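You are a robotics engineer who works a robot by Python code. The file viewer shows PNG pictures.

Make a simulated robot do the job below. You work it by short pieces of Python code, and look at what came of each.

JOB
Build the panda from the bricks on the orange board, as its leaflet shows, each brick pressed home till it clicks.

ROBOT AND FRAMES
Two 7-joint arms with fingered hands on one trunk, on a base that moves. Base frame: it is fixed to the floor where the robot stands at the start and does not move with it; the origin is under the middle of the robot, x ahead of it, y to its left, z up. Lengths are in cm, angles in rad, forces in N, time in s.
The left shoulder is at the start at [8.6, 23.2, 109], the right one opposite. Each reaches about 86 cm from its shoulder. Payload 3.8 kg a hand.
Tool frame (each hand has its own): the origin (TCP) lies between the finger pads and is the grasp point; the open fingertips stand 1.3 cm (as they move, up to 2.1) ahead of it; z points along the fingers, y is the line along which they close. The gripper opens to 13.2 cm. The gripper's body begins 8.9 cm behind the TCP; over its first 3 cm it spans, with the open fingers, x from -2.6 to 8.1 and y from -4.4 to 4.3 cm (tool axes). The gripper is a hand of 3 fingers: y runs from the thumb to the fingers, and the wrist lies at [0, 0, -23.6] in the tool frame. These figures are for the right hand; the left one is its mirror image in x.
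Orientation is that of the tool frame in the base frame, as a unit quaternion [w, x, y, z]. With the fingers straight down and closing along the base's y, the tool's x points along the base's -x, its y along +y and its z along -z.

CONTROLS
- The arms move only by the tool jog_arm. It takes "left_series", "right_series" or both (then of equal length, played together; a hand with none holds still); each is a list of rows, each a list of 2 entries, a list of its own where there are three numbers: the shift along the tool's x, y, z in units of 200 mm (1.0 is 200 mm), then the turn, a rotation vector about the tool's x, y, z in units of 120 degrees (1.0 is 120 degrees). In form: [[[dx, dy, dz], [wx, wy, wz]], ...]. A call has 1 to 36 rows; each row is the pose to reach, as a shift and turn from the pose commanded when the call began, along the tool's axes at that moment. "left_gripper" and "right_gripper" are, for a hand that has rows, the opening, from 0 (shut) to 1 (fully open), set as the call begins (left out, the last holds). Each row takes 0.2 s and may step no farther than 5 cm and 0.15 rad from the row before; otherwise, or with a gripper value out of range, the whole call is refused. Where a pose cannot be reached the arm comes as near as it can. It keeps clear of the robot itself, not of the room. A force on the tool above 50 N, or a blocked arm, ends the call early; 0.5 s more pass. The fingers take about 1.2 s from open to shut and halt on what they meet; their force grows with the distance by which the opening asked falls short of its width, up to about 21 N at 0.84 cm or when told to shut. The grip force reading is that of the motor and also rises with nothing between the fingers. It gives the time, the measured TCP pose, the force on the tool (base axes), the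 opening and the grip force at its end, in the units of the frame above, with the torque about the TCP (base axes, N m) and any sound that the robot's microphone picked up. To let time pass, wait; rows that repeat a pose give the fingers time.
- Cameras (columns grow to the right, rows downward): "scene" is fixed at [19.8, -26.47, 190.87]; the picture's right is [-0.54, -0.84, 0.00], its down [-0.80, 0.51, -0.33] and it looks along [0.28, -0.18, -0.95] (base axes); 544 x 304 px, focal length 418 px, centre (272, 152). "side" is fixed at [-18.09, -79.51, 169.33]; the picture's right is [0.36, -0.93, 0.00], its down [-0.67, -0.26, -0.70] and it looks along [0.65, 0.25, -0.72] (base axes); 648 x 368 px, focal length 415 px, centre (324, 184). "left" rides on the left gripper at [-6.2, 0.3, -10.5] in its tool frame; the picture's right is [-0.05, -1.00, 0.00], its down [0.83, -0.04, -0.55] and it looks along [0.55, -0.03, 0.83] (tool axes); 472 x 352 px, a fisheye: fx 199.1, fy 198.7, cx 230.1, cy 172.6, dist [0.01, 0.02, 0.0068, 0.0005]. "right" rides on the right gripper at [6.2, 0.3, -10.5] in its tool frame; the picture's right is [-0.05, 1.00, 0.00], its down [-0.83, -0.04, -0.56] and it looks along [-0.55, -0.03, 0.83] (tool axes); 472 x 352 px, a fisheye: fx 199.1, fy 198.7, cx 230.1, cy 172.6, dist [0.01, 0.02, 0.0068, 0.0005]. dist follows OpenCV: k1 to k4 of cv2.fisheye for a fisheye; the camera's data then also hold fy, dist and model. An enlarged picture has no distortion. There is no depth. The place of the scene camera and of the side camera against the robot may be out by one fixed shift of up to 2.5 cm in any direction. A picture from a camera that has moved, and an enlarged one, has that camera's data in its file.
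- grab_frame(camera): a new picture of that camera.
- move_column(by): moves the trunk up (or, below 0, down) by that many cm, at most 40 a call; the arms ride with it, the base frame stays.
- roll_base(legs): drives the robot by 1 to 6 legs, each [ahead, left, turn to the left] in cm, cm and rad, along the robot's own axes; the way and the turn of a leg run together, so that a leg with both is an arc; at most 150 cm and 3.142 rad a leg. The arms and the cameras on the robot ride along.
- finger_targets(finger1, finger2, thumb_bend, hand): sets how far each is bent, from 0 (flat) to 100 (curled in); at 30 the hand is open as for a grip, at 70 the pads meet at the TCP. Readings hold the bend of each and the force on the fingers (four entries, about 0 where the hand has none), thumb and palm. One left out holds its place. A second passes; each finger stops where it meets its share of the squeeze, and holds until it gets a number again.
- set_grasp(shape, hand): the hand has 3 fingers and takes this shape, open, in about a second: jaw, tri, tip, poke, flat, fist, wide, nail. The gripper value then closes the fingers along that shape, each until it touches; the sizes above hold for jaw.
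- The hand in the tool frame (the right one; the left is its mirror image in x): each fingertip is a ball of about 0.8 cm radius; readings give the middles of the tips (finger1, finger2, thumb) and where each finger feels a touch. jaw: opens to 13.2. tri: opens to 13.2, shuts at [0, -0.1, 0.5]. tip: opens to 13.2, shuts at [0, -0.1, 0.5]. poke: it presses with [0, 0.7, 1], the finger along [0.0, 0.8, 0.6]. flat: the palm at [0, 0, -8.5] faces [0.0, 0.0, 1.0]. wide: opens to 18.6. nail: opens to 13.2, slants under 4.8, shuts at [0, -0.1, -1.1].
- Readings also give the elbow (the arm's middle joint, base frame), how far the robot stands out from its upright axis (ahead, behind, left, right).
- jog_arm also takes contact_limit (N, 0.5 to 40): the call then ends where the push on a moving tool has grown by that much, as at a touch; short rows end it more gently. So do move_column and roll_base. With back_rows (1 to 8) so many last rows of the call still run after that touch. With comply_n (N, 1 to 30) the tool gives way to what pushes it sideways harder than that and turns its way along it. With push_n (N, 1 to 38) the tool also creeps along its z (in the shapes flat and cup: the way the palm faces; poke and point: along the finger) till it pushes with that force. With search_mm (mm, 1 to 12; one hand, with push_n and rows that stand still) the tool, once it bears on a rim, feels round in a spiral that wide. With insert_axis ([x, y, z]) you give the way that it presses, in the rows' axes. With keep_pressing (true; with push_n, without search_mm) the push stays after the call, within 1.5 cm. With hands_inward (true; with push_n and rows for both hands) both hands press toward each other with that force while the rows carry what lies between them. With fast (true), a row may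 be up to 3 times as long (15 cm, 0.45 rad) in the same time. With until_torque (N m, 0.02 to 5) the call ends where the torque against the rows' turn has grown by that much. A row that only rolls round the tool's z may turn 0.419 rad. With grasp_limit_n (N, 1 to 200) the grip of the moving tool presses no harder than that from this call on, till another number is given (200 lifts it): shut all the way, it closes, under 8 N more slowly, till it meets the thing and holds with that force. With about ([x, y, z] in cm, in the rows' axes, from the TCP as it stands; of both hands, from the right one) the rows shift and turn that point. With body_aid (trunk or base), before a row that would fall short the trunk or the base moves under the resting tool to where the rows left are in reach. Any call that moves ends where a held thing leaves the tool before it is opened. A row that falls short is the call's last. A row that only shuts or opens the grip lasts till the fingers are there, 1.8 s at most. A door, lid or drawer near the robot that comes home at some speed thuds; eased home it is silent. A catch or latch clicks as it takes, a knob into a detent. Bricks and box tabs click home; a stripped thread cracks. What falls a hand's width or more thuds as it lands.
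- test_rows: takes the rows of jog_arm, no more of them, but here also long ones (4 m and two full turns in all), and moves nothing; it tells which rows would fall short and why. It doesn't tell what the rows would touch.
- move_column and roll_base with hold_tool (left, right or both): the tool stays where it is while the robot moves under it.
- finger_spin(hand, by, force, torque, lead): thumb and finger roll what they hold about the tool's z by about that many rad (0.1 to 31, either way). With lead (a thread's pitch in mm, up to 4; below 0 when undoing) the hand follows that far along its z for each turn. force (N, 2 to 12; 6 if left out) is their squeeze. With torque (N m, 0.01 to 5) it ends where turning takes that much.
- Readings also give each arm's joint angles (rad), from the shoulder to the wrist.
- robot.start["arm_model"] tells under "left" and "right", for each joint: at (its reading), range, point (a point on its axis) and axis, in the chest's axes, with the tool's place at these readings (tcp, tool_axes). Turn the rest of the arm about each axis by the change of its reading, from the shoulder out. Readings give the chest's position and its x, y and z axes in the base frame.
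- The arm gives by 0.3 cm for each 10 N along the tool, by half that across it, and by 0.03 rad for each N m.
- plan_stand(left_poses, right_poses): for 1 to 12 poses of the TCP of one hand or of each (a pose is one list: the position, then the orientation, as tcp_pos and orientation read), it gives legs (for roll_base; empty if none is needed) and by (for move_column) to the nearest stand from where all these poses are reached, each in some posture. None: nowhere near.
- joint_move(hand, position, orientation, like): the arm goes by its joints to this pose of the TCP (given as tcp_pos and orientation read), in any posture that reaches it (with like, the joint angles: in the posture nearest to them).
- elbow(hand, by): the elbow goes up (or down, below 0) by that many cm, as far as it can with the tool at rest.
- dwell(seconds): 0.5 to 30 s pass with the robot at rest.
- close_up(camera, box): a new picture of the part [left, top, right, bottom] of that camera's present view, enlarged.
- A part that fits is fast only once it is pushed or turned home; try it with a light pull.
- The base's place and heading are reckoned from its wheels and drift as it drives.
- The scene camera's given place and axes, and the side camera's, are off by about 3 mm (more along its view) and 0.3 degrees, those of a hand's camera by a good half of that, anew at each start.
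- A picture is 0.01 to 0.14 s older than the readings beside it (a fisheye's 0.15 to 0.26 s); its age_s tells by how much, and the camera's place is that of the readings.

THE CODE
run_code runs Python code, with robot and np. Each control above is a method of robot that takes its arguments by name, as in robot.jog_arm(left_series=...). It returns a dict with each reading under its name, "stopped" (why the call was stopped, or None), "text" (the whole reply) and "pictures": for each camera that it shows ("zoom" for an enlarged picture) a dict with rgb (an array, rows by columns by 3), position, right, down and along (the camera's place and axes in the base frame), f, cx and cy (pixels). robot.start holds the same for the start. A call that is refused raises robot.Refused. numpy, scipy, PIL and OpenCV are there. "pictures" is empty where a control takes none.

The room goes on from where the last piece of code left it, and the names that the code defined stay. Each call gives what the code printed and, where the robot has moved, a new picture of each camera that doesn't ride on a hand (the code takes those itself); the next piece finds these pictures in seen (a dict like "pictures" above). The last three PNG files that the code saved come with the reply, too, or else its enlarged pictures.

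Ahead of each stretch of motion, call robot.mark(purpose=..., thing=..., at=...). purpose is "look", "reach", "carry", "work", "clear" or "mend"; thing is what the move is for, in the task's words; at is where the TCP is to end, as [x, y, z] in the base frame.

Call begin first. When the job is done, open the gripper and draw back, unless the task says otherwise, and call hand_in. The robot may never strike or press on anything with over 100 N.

Request:
begin()

```text
The code runs in /workdir/runs/start0.
time_s: 0.0
left_tcp_pos: [43.4, -6.66, 101.1]
left_orientation: [0.0, -0.001, 1.0, 0.0]
left_contact_force: [-0.2, -0.6, 0.1]
left_wrist_torque: [-0.02, -0.07, -0.07]
left_width: 13.22
left_grip_force: 0.1
left_shape: jaw
left_bend: [30.0, 30.0, 30.0]
left_finger forces: [0.1, 0.0, 0.1, 0.1, 0.1, 0.1]
left_fingertips: [[-1.18, 7.41, 0.48], [1.19, 7.38, 0.49], [-0.03, -7.5, 0.35]]
left_joint angles: [2.412, 0.602, -1.356, 1.548, -1.162, 1.623, -0.082]
left_elbow: [38.29, 22.81, 121.97]
right_tcp_pos: [37.13, -38.86, 100.94]
right_orientation: [0.0, 0.0, 1.0, 0.0]
right_contact_force: [0.4, -0.4, -0.9]
right_wrist_torque: [-0.01, -0.03, 0.02]
right_width: 13.17
right_grip_force: 0.2
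right_shape: jaw
right_bend: [30.0, 30.0, 30.0]
right_finger forces: [0.0, 0.1, 0.0, 0.0, 0.1, 0.0]
right_fingertips: [[1.29, 7.41, 0.52], [-1.18, 7.4, 0.5], [0.01, -7.49, 0.36]]
right_joint angles: [0.883, 2.262, -0.25, 2.037, -0.92, 1.473, 2.033]
right_elbow: [9.48, -50.05, 125.57]
trunk travel left (down, up): [-37.5, 10.7]
robot x, y, heading: [0.08, 0.14, 0.004]
stands out: [52.2, 28.0, 30.6, 57.9]
chest position: [4.1, 0.03, 107.36]
chest axes: [[0.8929, 0.0, -0.4503], [0.0, 1.0, 0.0], [0.4503, 0.0, 0.8929]]
at 0 s; pictures: scene, side
```

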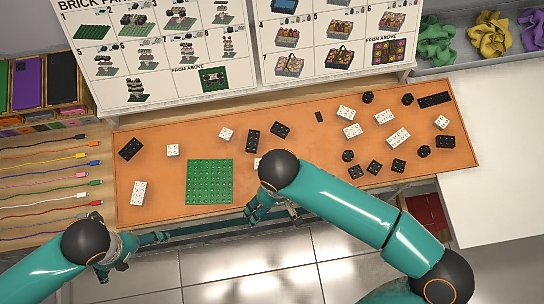

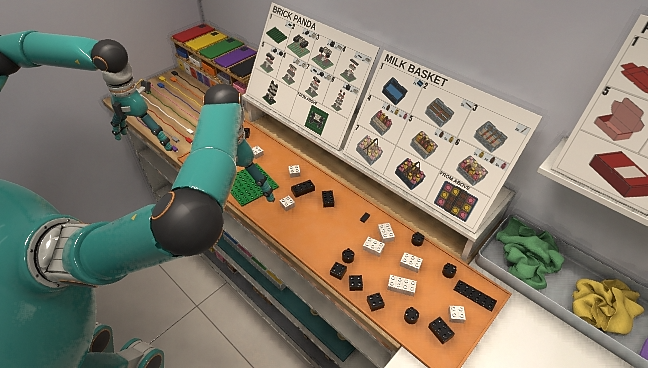

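```python
from PIL import Image
import cv2
def save(p,name):
    Image.fromarray(np.asarray(p['rgb']).astype(np.uint8)).save(name)
r=robot.close_up(camera='side',box=[240,0,390,150])
z=r['pictures']['zoom']; print(z['rgb'].shape, {k:v for k,v in z.items() if k!='rgb'})
save(z,'a.png')
r=robot.close_up(camera='scene',box=[50,0,270,120])
z=r['pictures']['zoom']; print(z['rgb'].shape)
save(z,'b.png')
print(robot.start.keys())
print(robot.start['arm_model'])
```

```text
(368, 648, 3) {'position': array([-18.09, -79.51, 169.33]), 'right': array([ 0.3568, -0.9342,  0.    ]), 'down': array([-0.6711, -0.2563, -0.6957]), 'along': array([ 0.6499,  0.2482, -0.7183]), 'f': 1017.8, 'cx': 346.1, 'cy': 451.4, 'age_s': 0.054}
(304, 544, 3)
dict_keys(['stopped', 'text', 'time_s', 'left_tcp_pos', 'left_orientation', 'left_contact_force', 'left_wrist_torque', 'left_width', 'left_grip_force', 'left_shape', 'left_bend', 'left_finger forces', 'left_fingertips', 'left_joint angles', 'left_elbow', 'right_tcp_pos', 'right_orientation', 'right_contact_force', 'right_wrist_torque', 'right_width', 'right_grip_force', 'right_shape', 'right_bend', 'right_finger forces', 'right_fingertips', 'right_joint angles', 'right_elbow', 'trunk travel left (down, up)', 'robot x, y, heading', 'stands out', 'chest position', 'chest axes', 'pictures', 'arm_model'])
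{'left': {'at': [2.41135, 0.60249, -1.35647, 1.54828, -1.16187, 1.62281, -0.08133], 'range': [[-1.15192, 2.96706], [-0.40143, 2.56563], [-2.56563, 2.56563], [0.03491, 2.51327], [-2.86234, 2.86234], [-2.00713, 2.00713], [-3.00197, 3.00197]], 'point': [[2.0, 17.39, 0.0], [3.36, 23.24, 3.4], [9.52, 23.96, 10.82], [24.0, 22.69, 28.34], [26.35, 13.5, 31.41], [27.37, -6.64, 33.11], [29.85, -6.64, 28.2]], 'axis': [[0.0, -0.9553, -0.2955], [-0.745, -0.1971, 0.6373], [-0.6368, -0.0745, -0.7674], [0.7702, -0.0152, -0.6376], [-0.0501, 0.9952, -0.0843], [0.8897, 0.0828, 0.4491], [-0.4507, 0.0007, 0.8927]], 'slides': [False, False, False, False, False, False, False], 'tcp': [38.02, -6.66, 12.02], 'tool_axes': [[-0.8927, -0.0015, -0.4507], [-0.001, 1.0, -0.0013], [0.4507, -0.0007, -0.8927]]}, 'right': {'at': [0.88296, 2.2616, -0.24993, 2.03593, -0.91979, 1.47253, 2.03244], 'range': [[-1.15192, 2.96706], [-0.40143, 2.56563], [-2.56563, 2.56563], [0.03491, 2.51327], [-2.86234, 2.86234], [-2.00713, 2.00713], [-3.00197, 3.00197]], 'point': [[2.0, -17.39, 0.0], [3.58, -24.07, 0.71], [0.73, -31.92, 5.59], [-3.57, -49.98, 18.76], [4.7, -47.79, 23.88], [21.69, -38.82, 30.24], [24.17, -38.82, 25.33]], 'axis': [[0.0, -0.9553, 0.2955], [-0.6348, -0.2283, -0.7381], [-0.2943, -0.8118, 0.5043], [-0.5352, 0.5772, 0.6168], [0.8397, 0.4432, 0.3139], [-0.3976, 0.8954, -0.2005], [0.4506, 0.0002, -0.8927]], 'slides': [False, False, False, False, False, False, False], 'tcp': [32.34, -38.82, 9.14], 'tool_axes': [[-0.8927, 0.0002, -0.4506], [0.0001, 1.0, 0.0002], [0.4506, 0.0002, -0.8927]]}}
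at 0 s; pictures: a.png, b.png
```

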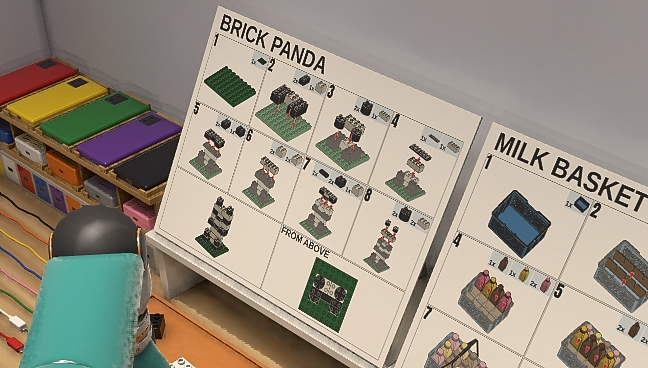

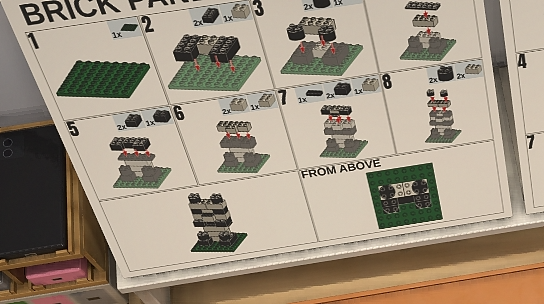

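```python
def zoom(cam,box,name=None,up=1):
    r=robot.close_up(camera=cam,box=list(box))
    z=r['pictures']['zoom']
    if name:
        im=Image.fromarray(np.asarray(z['rgb']).astype(np.uint8))
        if up!=1: im=im.resize((int(im.width*up),int(im.height*up)),Image.LANCZOS)
        im.save(name)
    return z
z=zoom('scene',[100,0,190,50],'a.png',2.5)
z=zoom('scene',[150,0,240,50],'b.png',2.5)
z=zoom('scene',[70,30,160,80],'c.png',2.5)
```

```text
at 0 s; pictures: a.png, b.png, c.png
```

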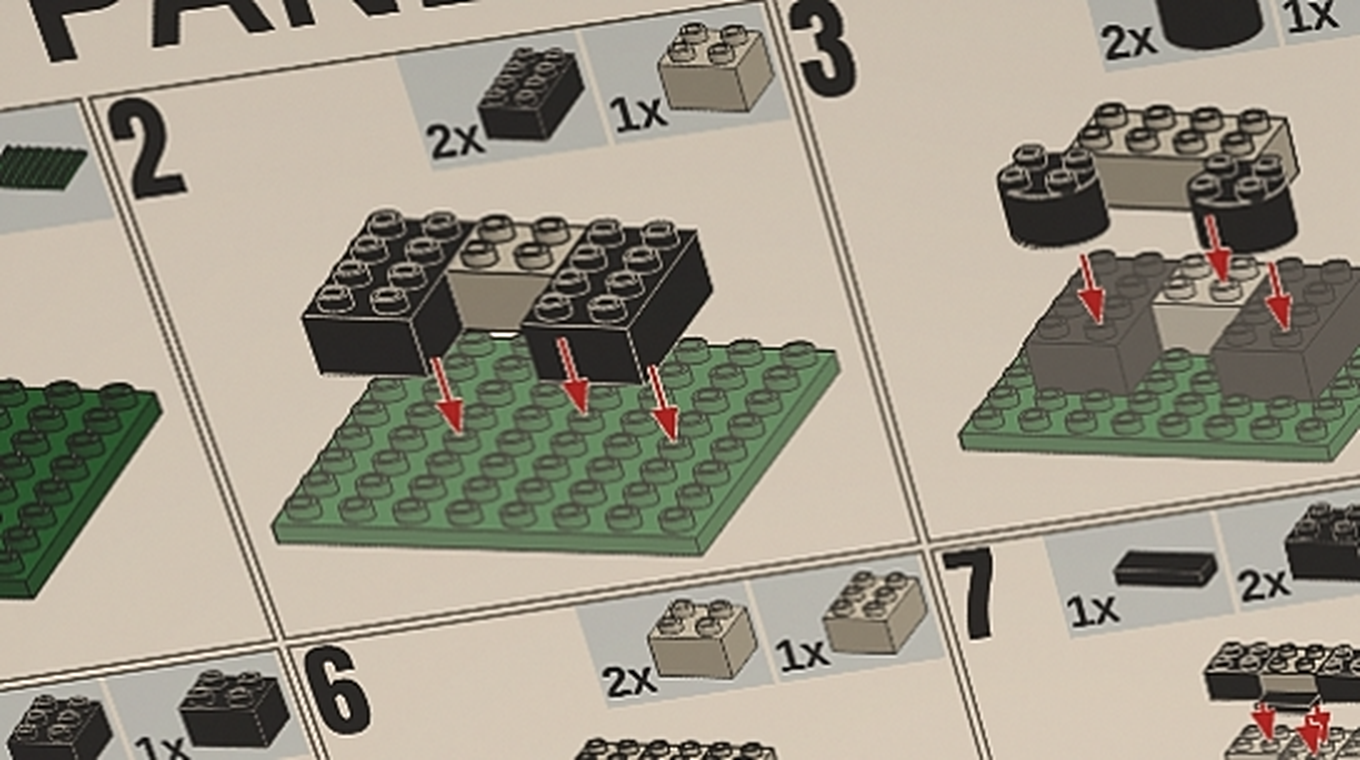

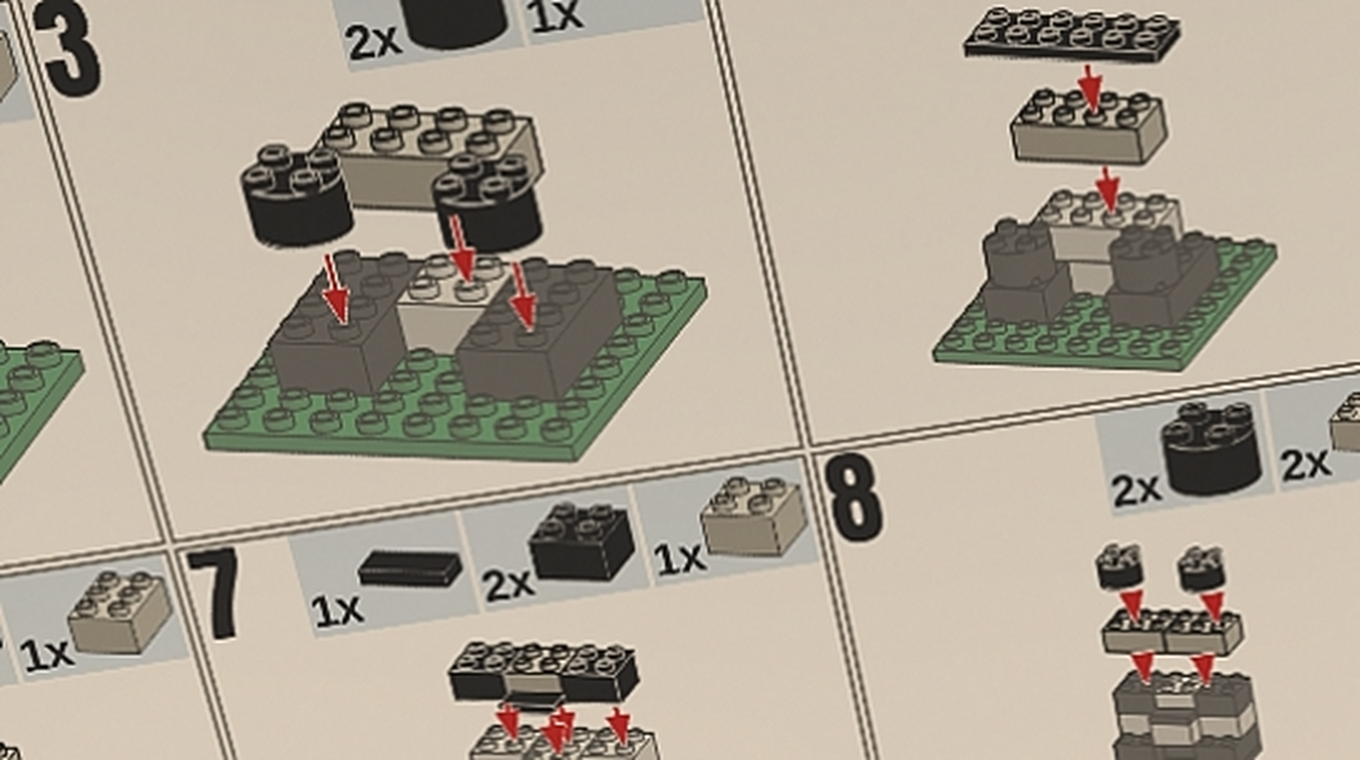

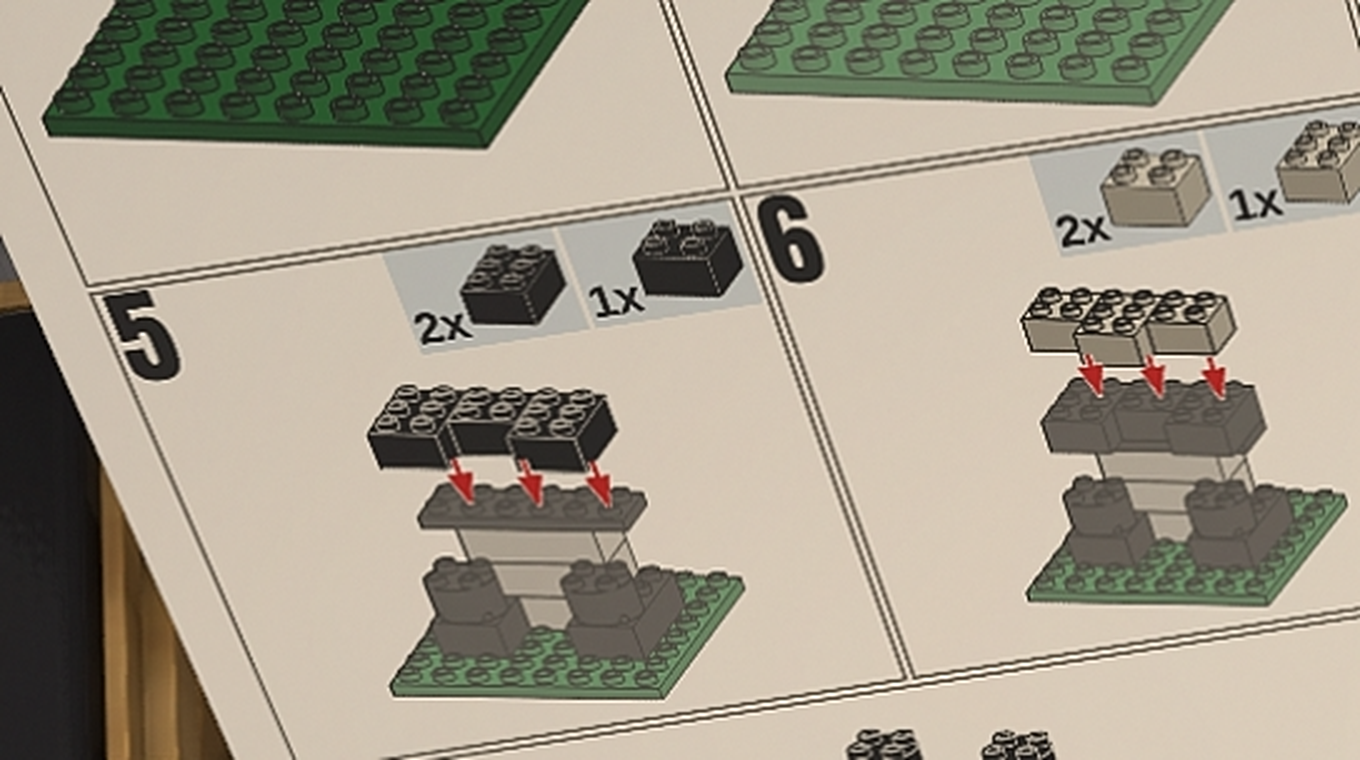

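```python
z=zoom('scene',[160,22,250,72],'a.png',2.5)
z=zoom('scene',[100,60,190,110],'b.png',2.5)
z=zoom('scene',[165,55,255,105],'c.png',2.5)
```

```text
at 0 s; pictures: a.png, b.png, c.png
```

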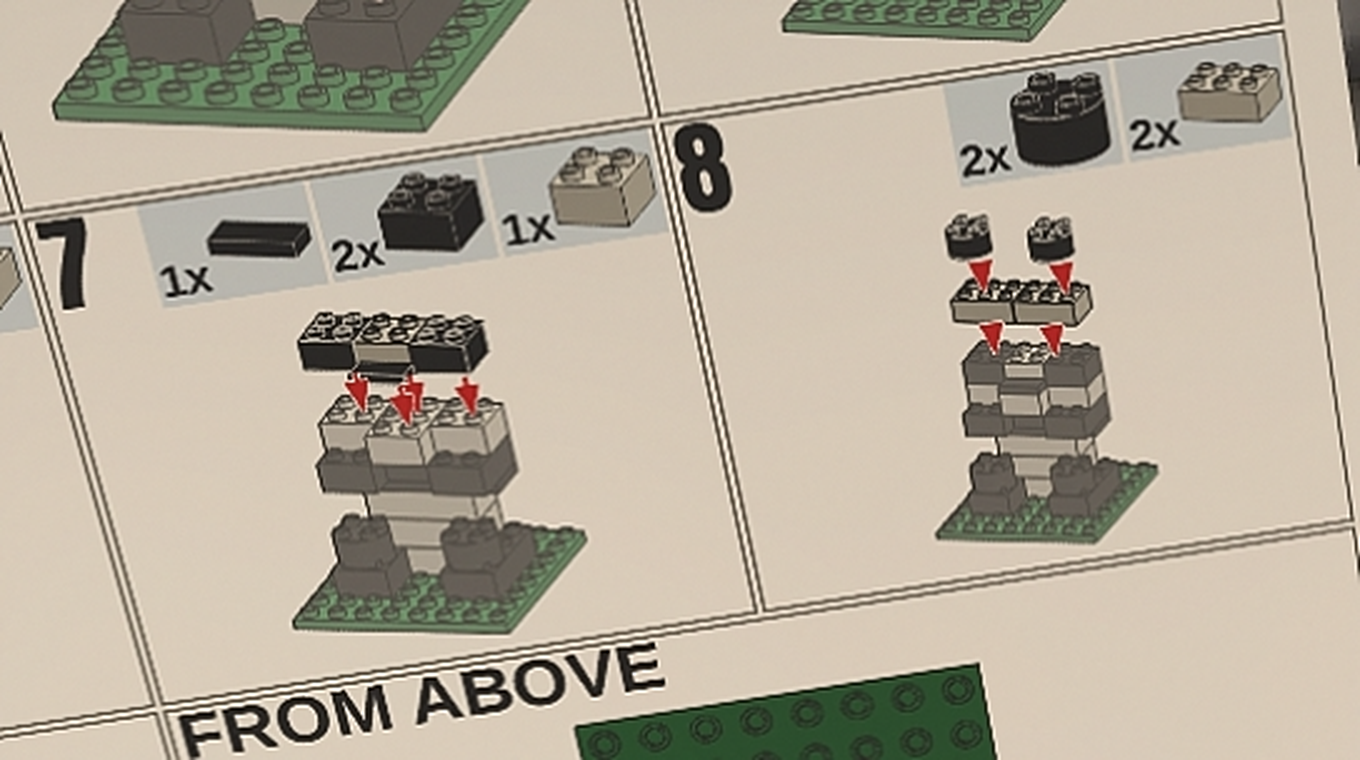

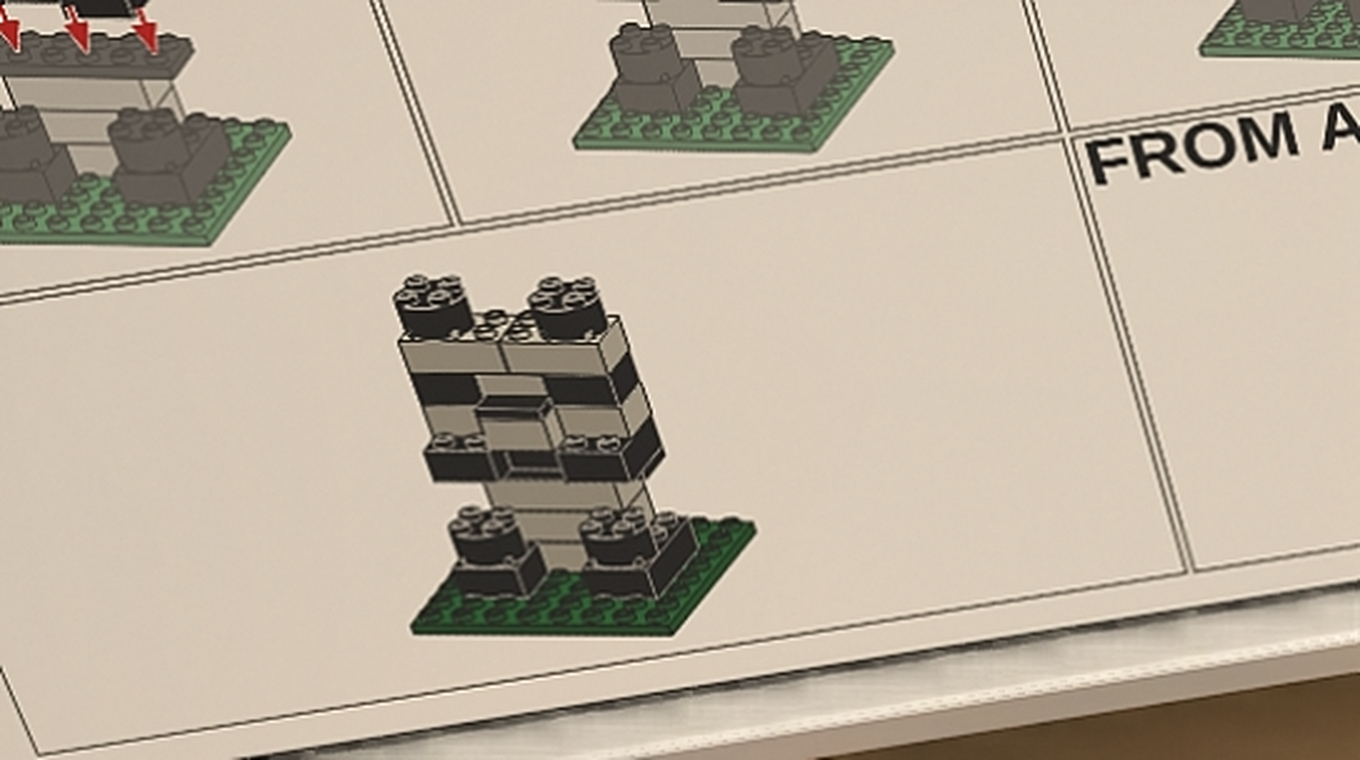

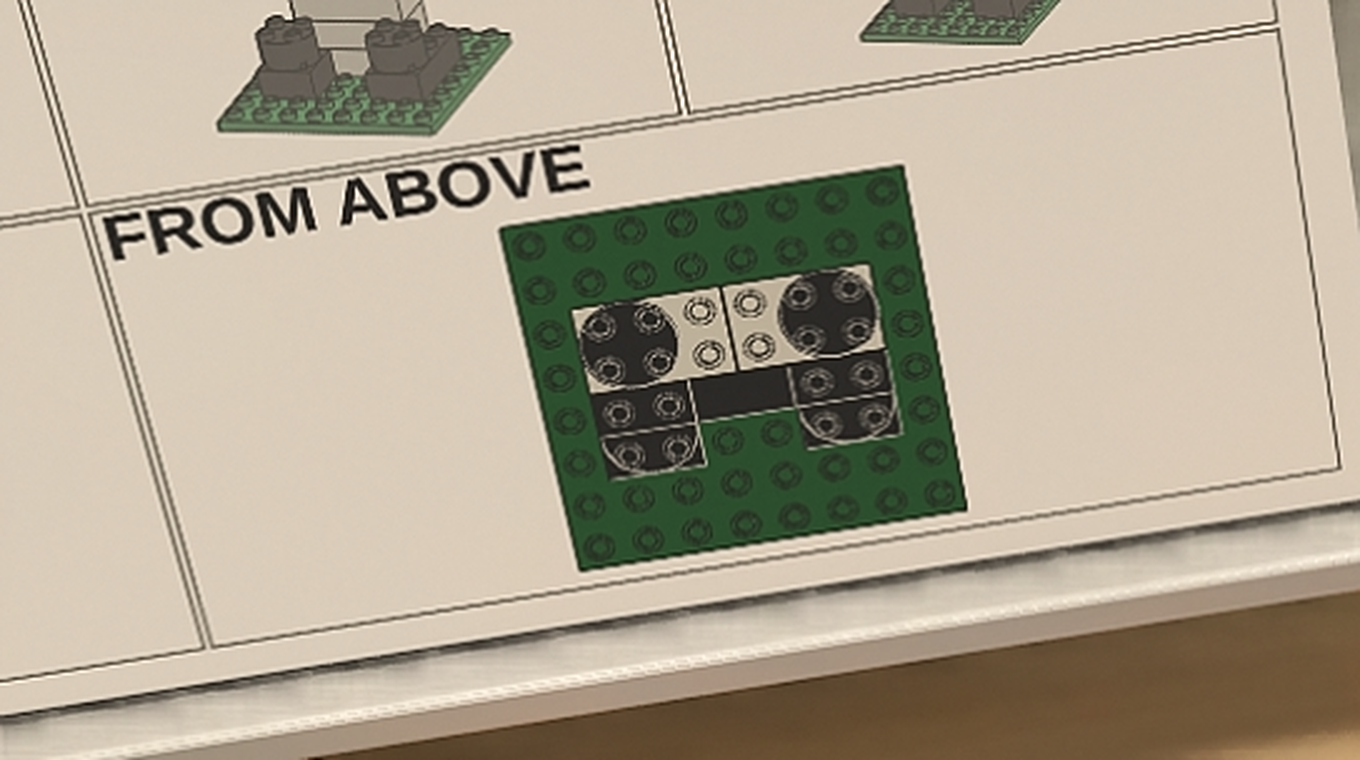

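```python
z=zoom('side',[280,20,388,81],'a.png',2.2)
z=zoom('side',[260,55,368,116],'b.png',2.2)
z=zoom('side',[245,75,353,136],'c.png',2.2)
```

```text
at 0 s; pictures: a.png, b.png, c.png
```

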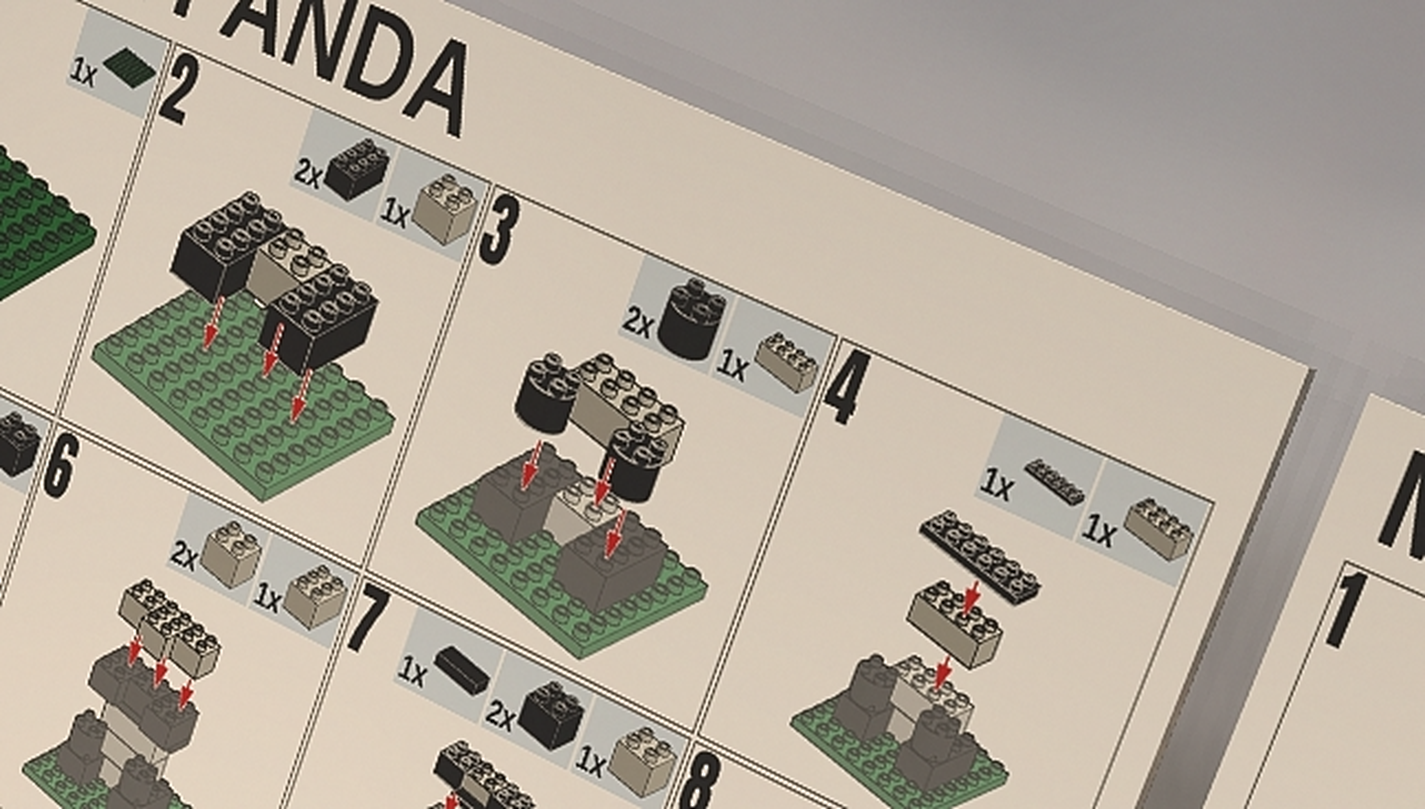

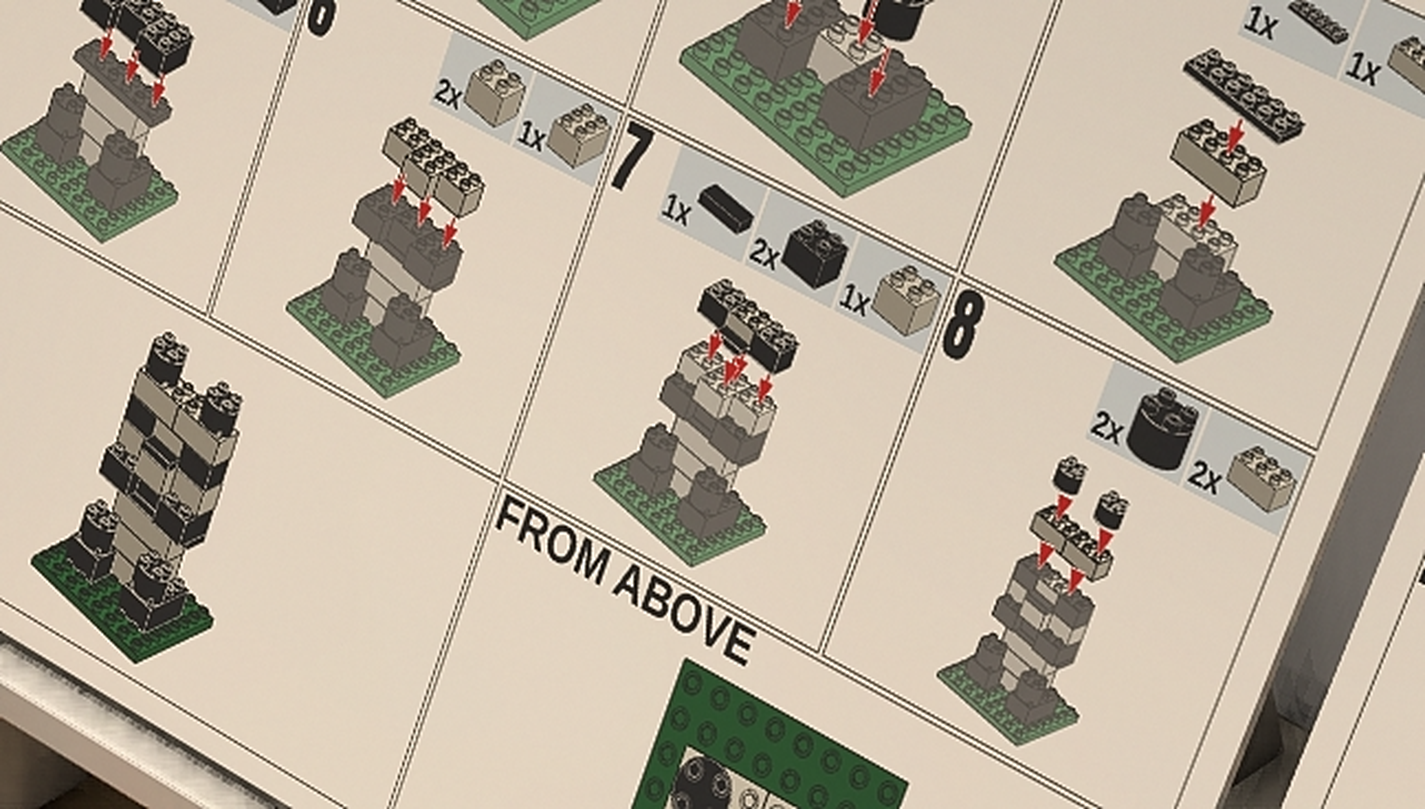

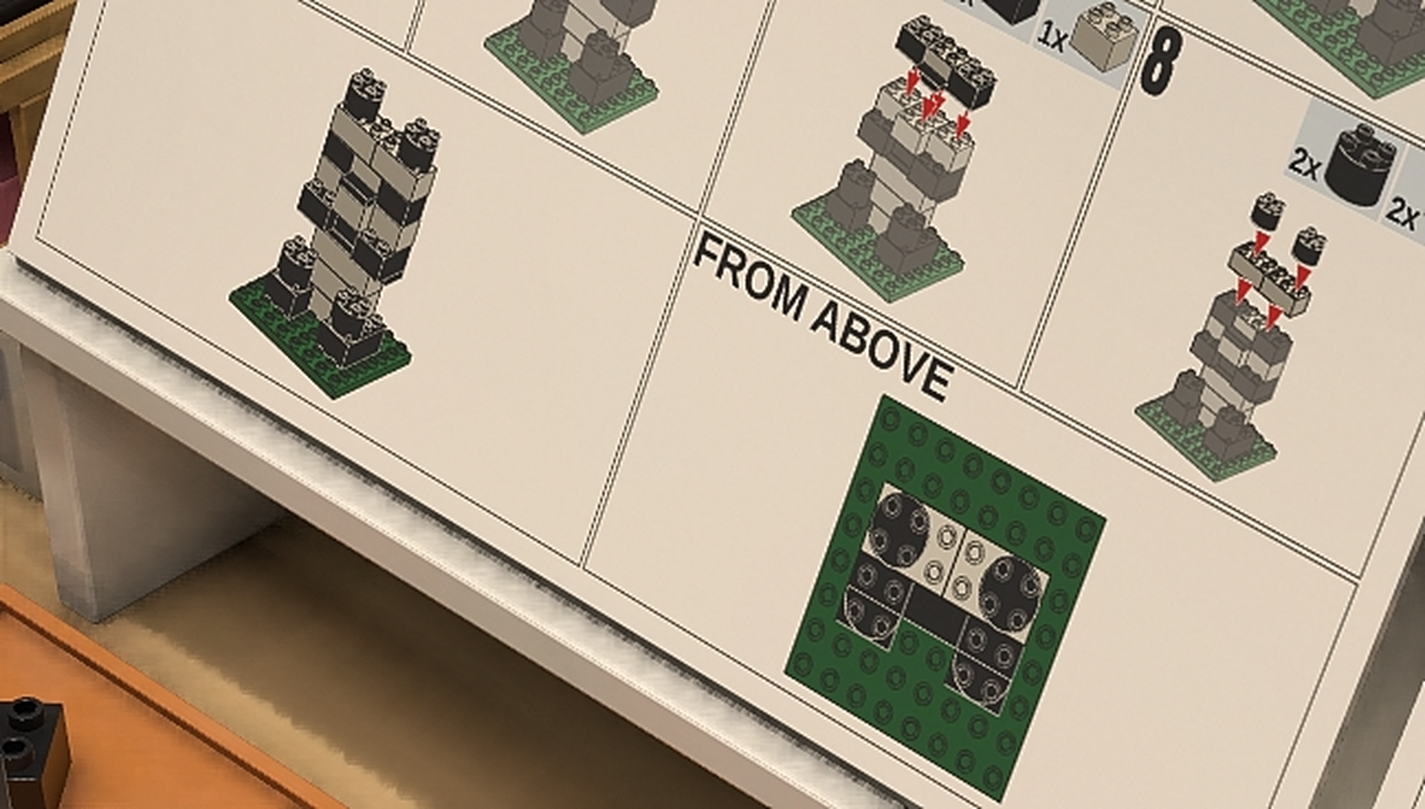

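```python
z1=zoom('scene',[105,115,255,230],'a.png',2.5)
z2=zoom('scene',[200,100,340,190],'b.png',2.5)
z3=zoom('scene',[320,75,490,190],'c.png',2.5)
```

```text
at 0 s; pictures: a.png, b.png, c.png
```

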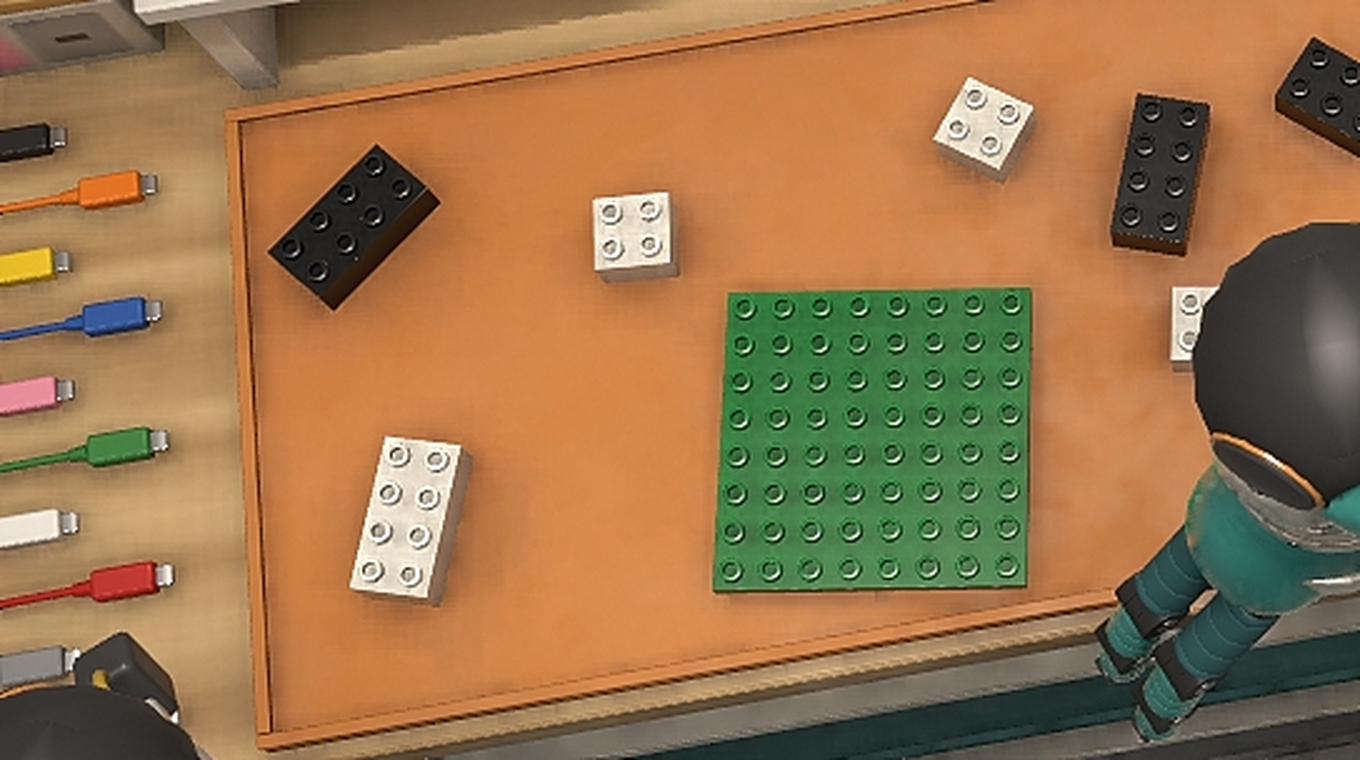

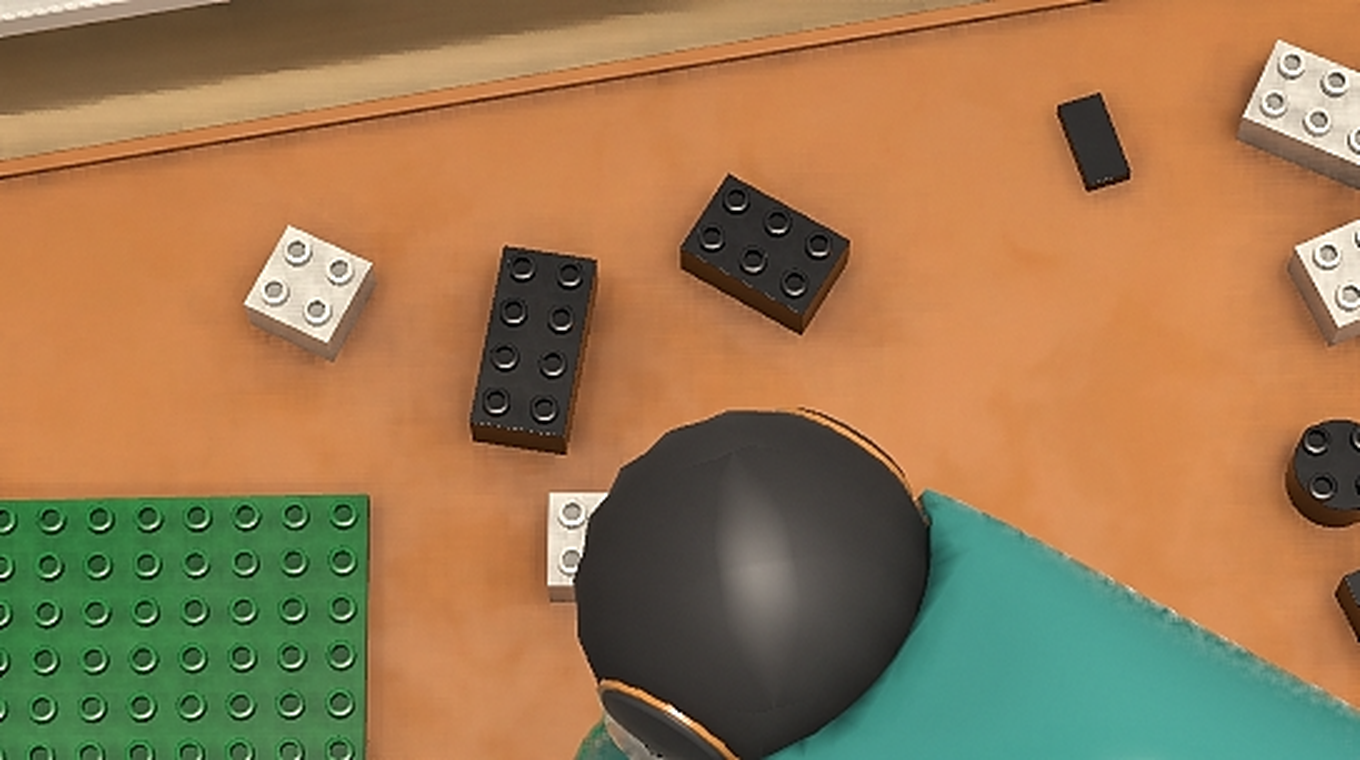

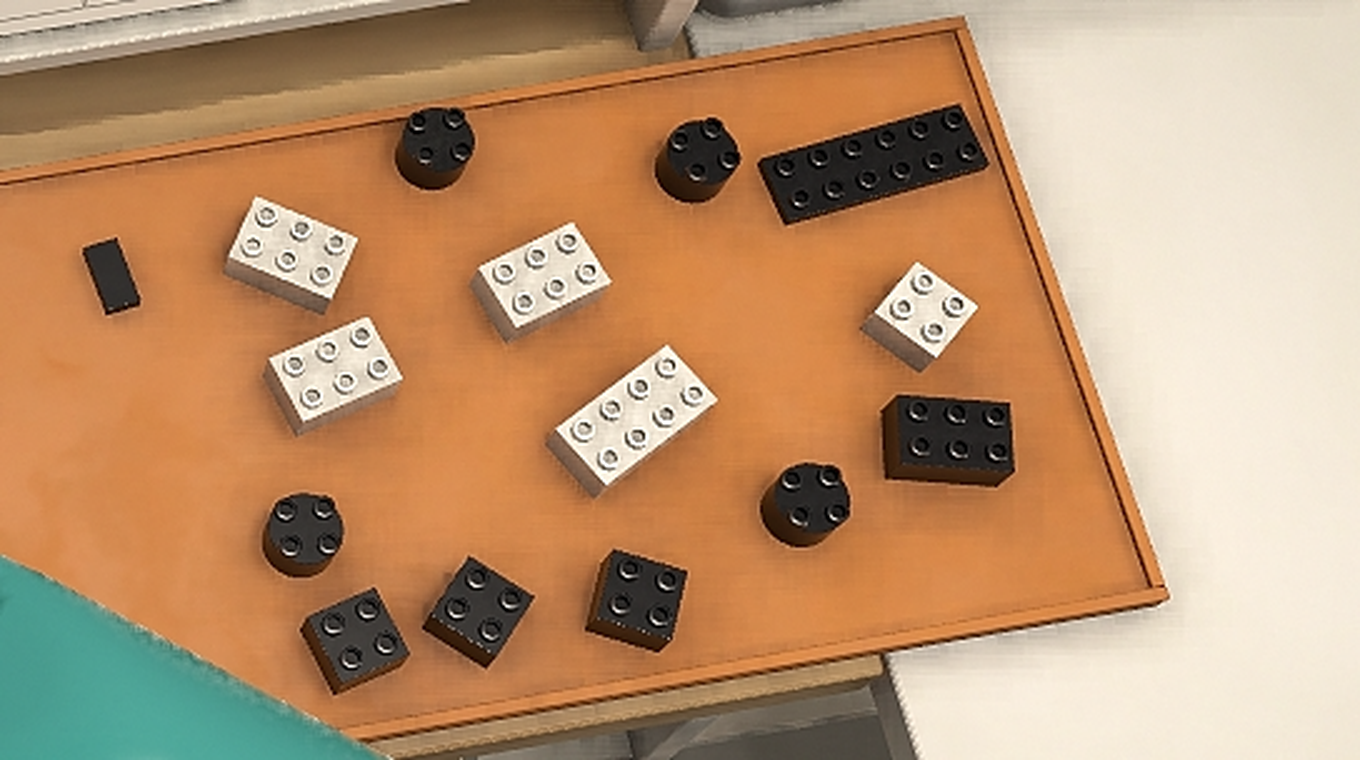

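```python
def grab(cam,name=None,up=2.5):
    r=robot.grab_frame(camera=cam)
    p=r['pictures'][cam]
    if name:
        im=Image.fromarray(np.asarray(p['rgb']).astype(np.uint8))
        im=im.resize((int(im.width*up),int(im.height*up)),Image.LANCZOS); im.save(name)
    return p
pl=grab('left','a.png'); pr=grab('right','b.png')
print({k:v for k,v in pl.items() if k!='rgb'})
print({k:v for k,v in pr.items() if k!='rgb'})
z=zoom('side',[200,130,360,250],'c.png',2)
print(robot.start['pictures']['scene'].keys())
for c in ['scene','side']: print({k:v for k,v in robot.start['pictures'][c].items() if k!='rgb'})
```

```text
{'position': array([ 49.59,  -6.33, 111.56]), 'right': array([ 5.490e-02, -9.985e-01,  4.000e-04]), 'down': array([-0.8304, -0.0455,  0.5553]), 'along': array([-0.5544, -0.0308, -0.8316]), 'f': 199.1, 'cx': 230.1, 'cy': 172.6, 'fy': 198.7, 'dist': array([0.01  , 0.02  , 0.0068, 0.0005]), 'model': 'fisheye', 'age_s': 0.194}
{'position': array([ 30.89, -38.31, 111.52]), 'right': array([ 5.310e-02,  9.985e-01, -5.000e-04]), 'down': array([ 0.8303, -0.0439,  0.5556]), 'along': array([ 0.5548, -0.0299, -0.8315]), 'f': 199.1, 'cx': 230.1, 'cy': 172.6, 'fy': 198.7, 'dist': array([0.01  , 0.02  , 0.0068, 0.0005]), 'model': 'fisheye', 'age_s': 0.214}
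dict_keys(['position', 'right', 'down', 'along', 'f', 'cx', 'cy', 'age_s', 'rgb'])
{'position': array([ 19.8 , -26.47, 190.87]), 'right': array([-0.5389, -0.8424,  0.    ]), 'down': array([-0.7963,  0.5093, -0.3264]), 'along': array([ 0.275 , -0.1759, -0.9452]), 'f': 417.6, 'cx': 272.0, 'cy': 152.0, 'age_s': 0.026}
{'position': array([-18.09, -79.51, 169.33]), 'right': array([ 0.3568, -0.9342,  0.    ]), 'down': array([-0.6711, -0.2563, -0.6957]), 'along': array([ 0.6499,  0.2482, -0.7183]), 'f': 414.8, 'cx': 324.0, 'cy': 184.0, 'age_s': 0.054}
at 0 s; pictures: a.png, b.png, c.png
```

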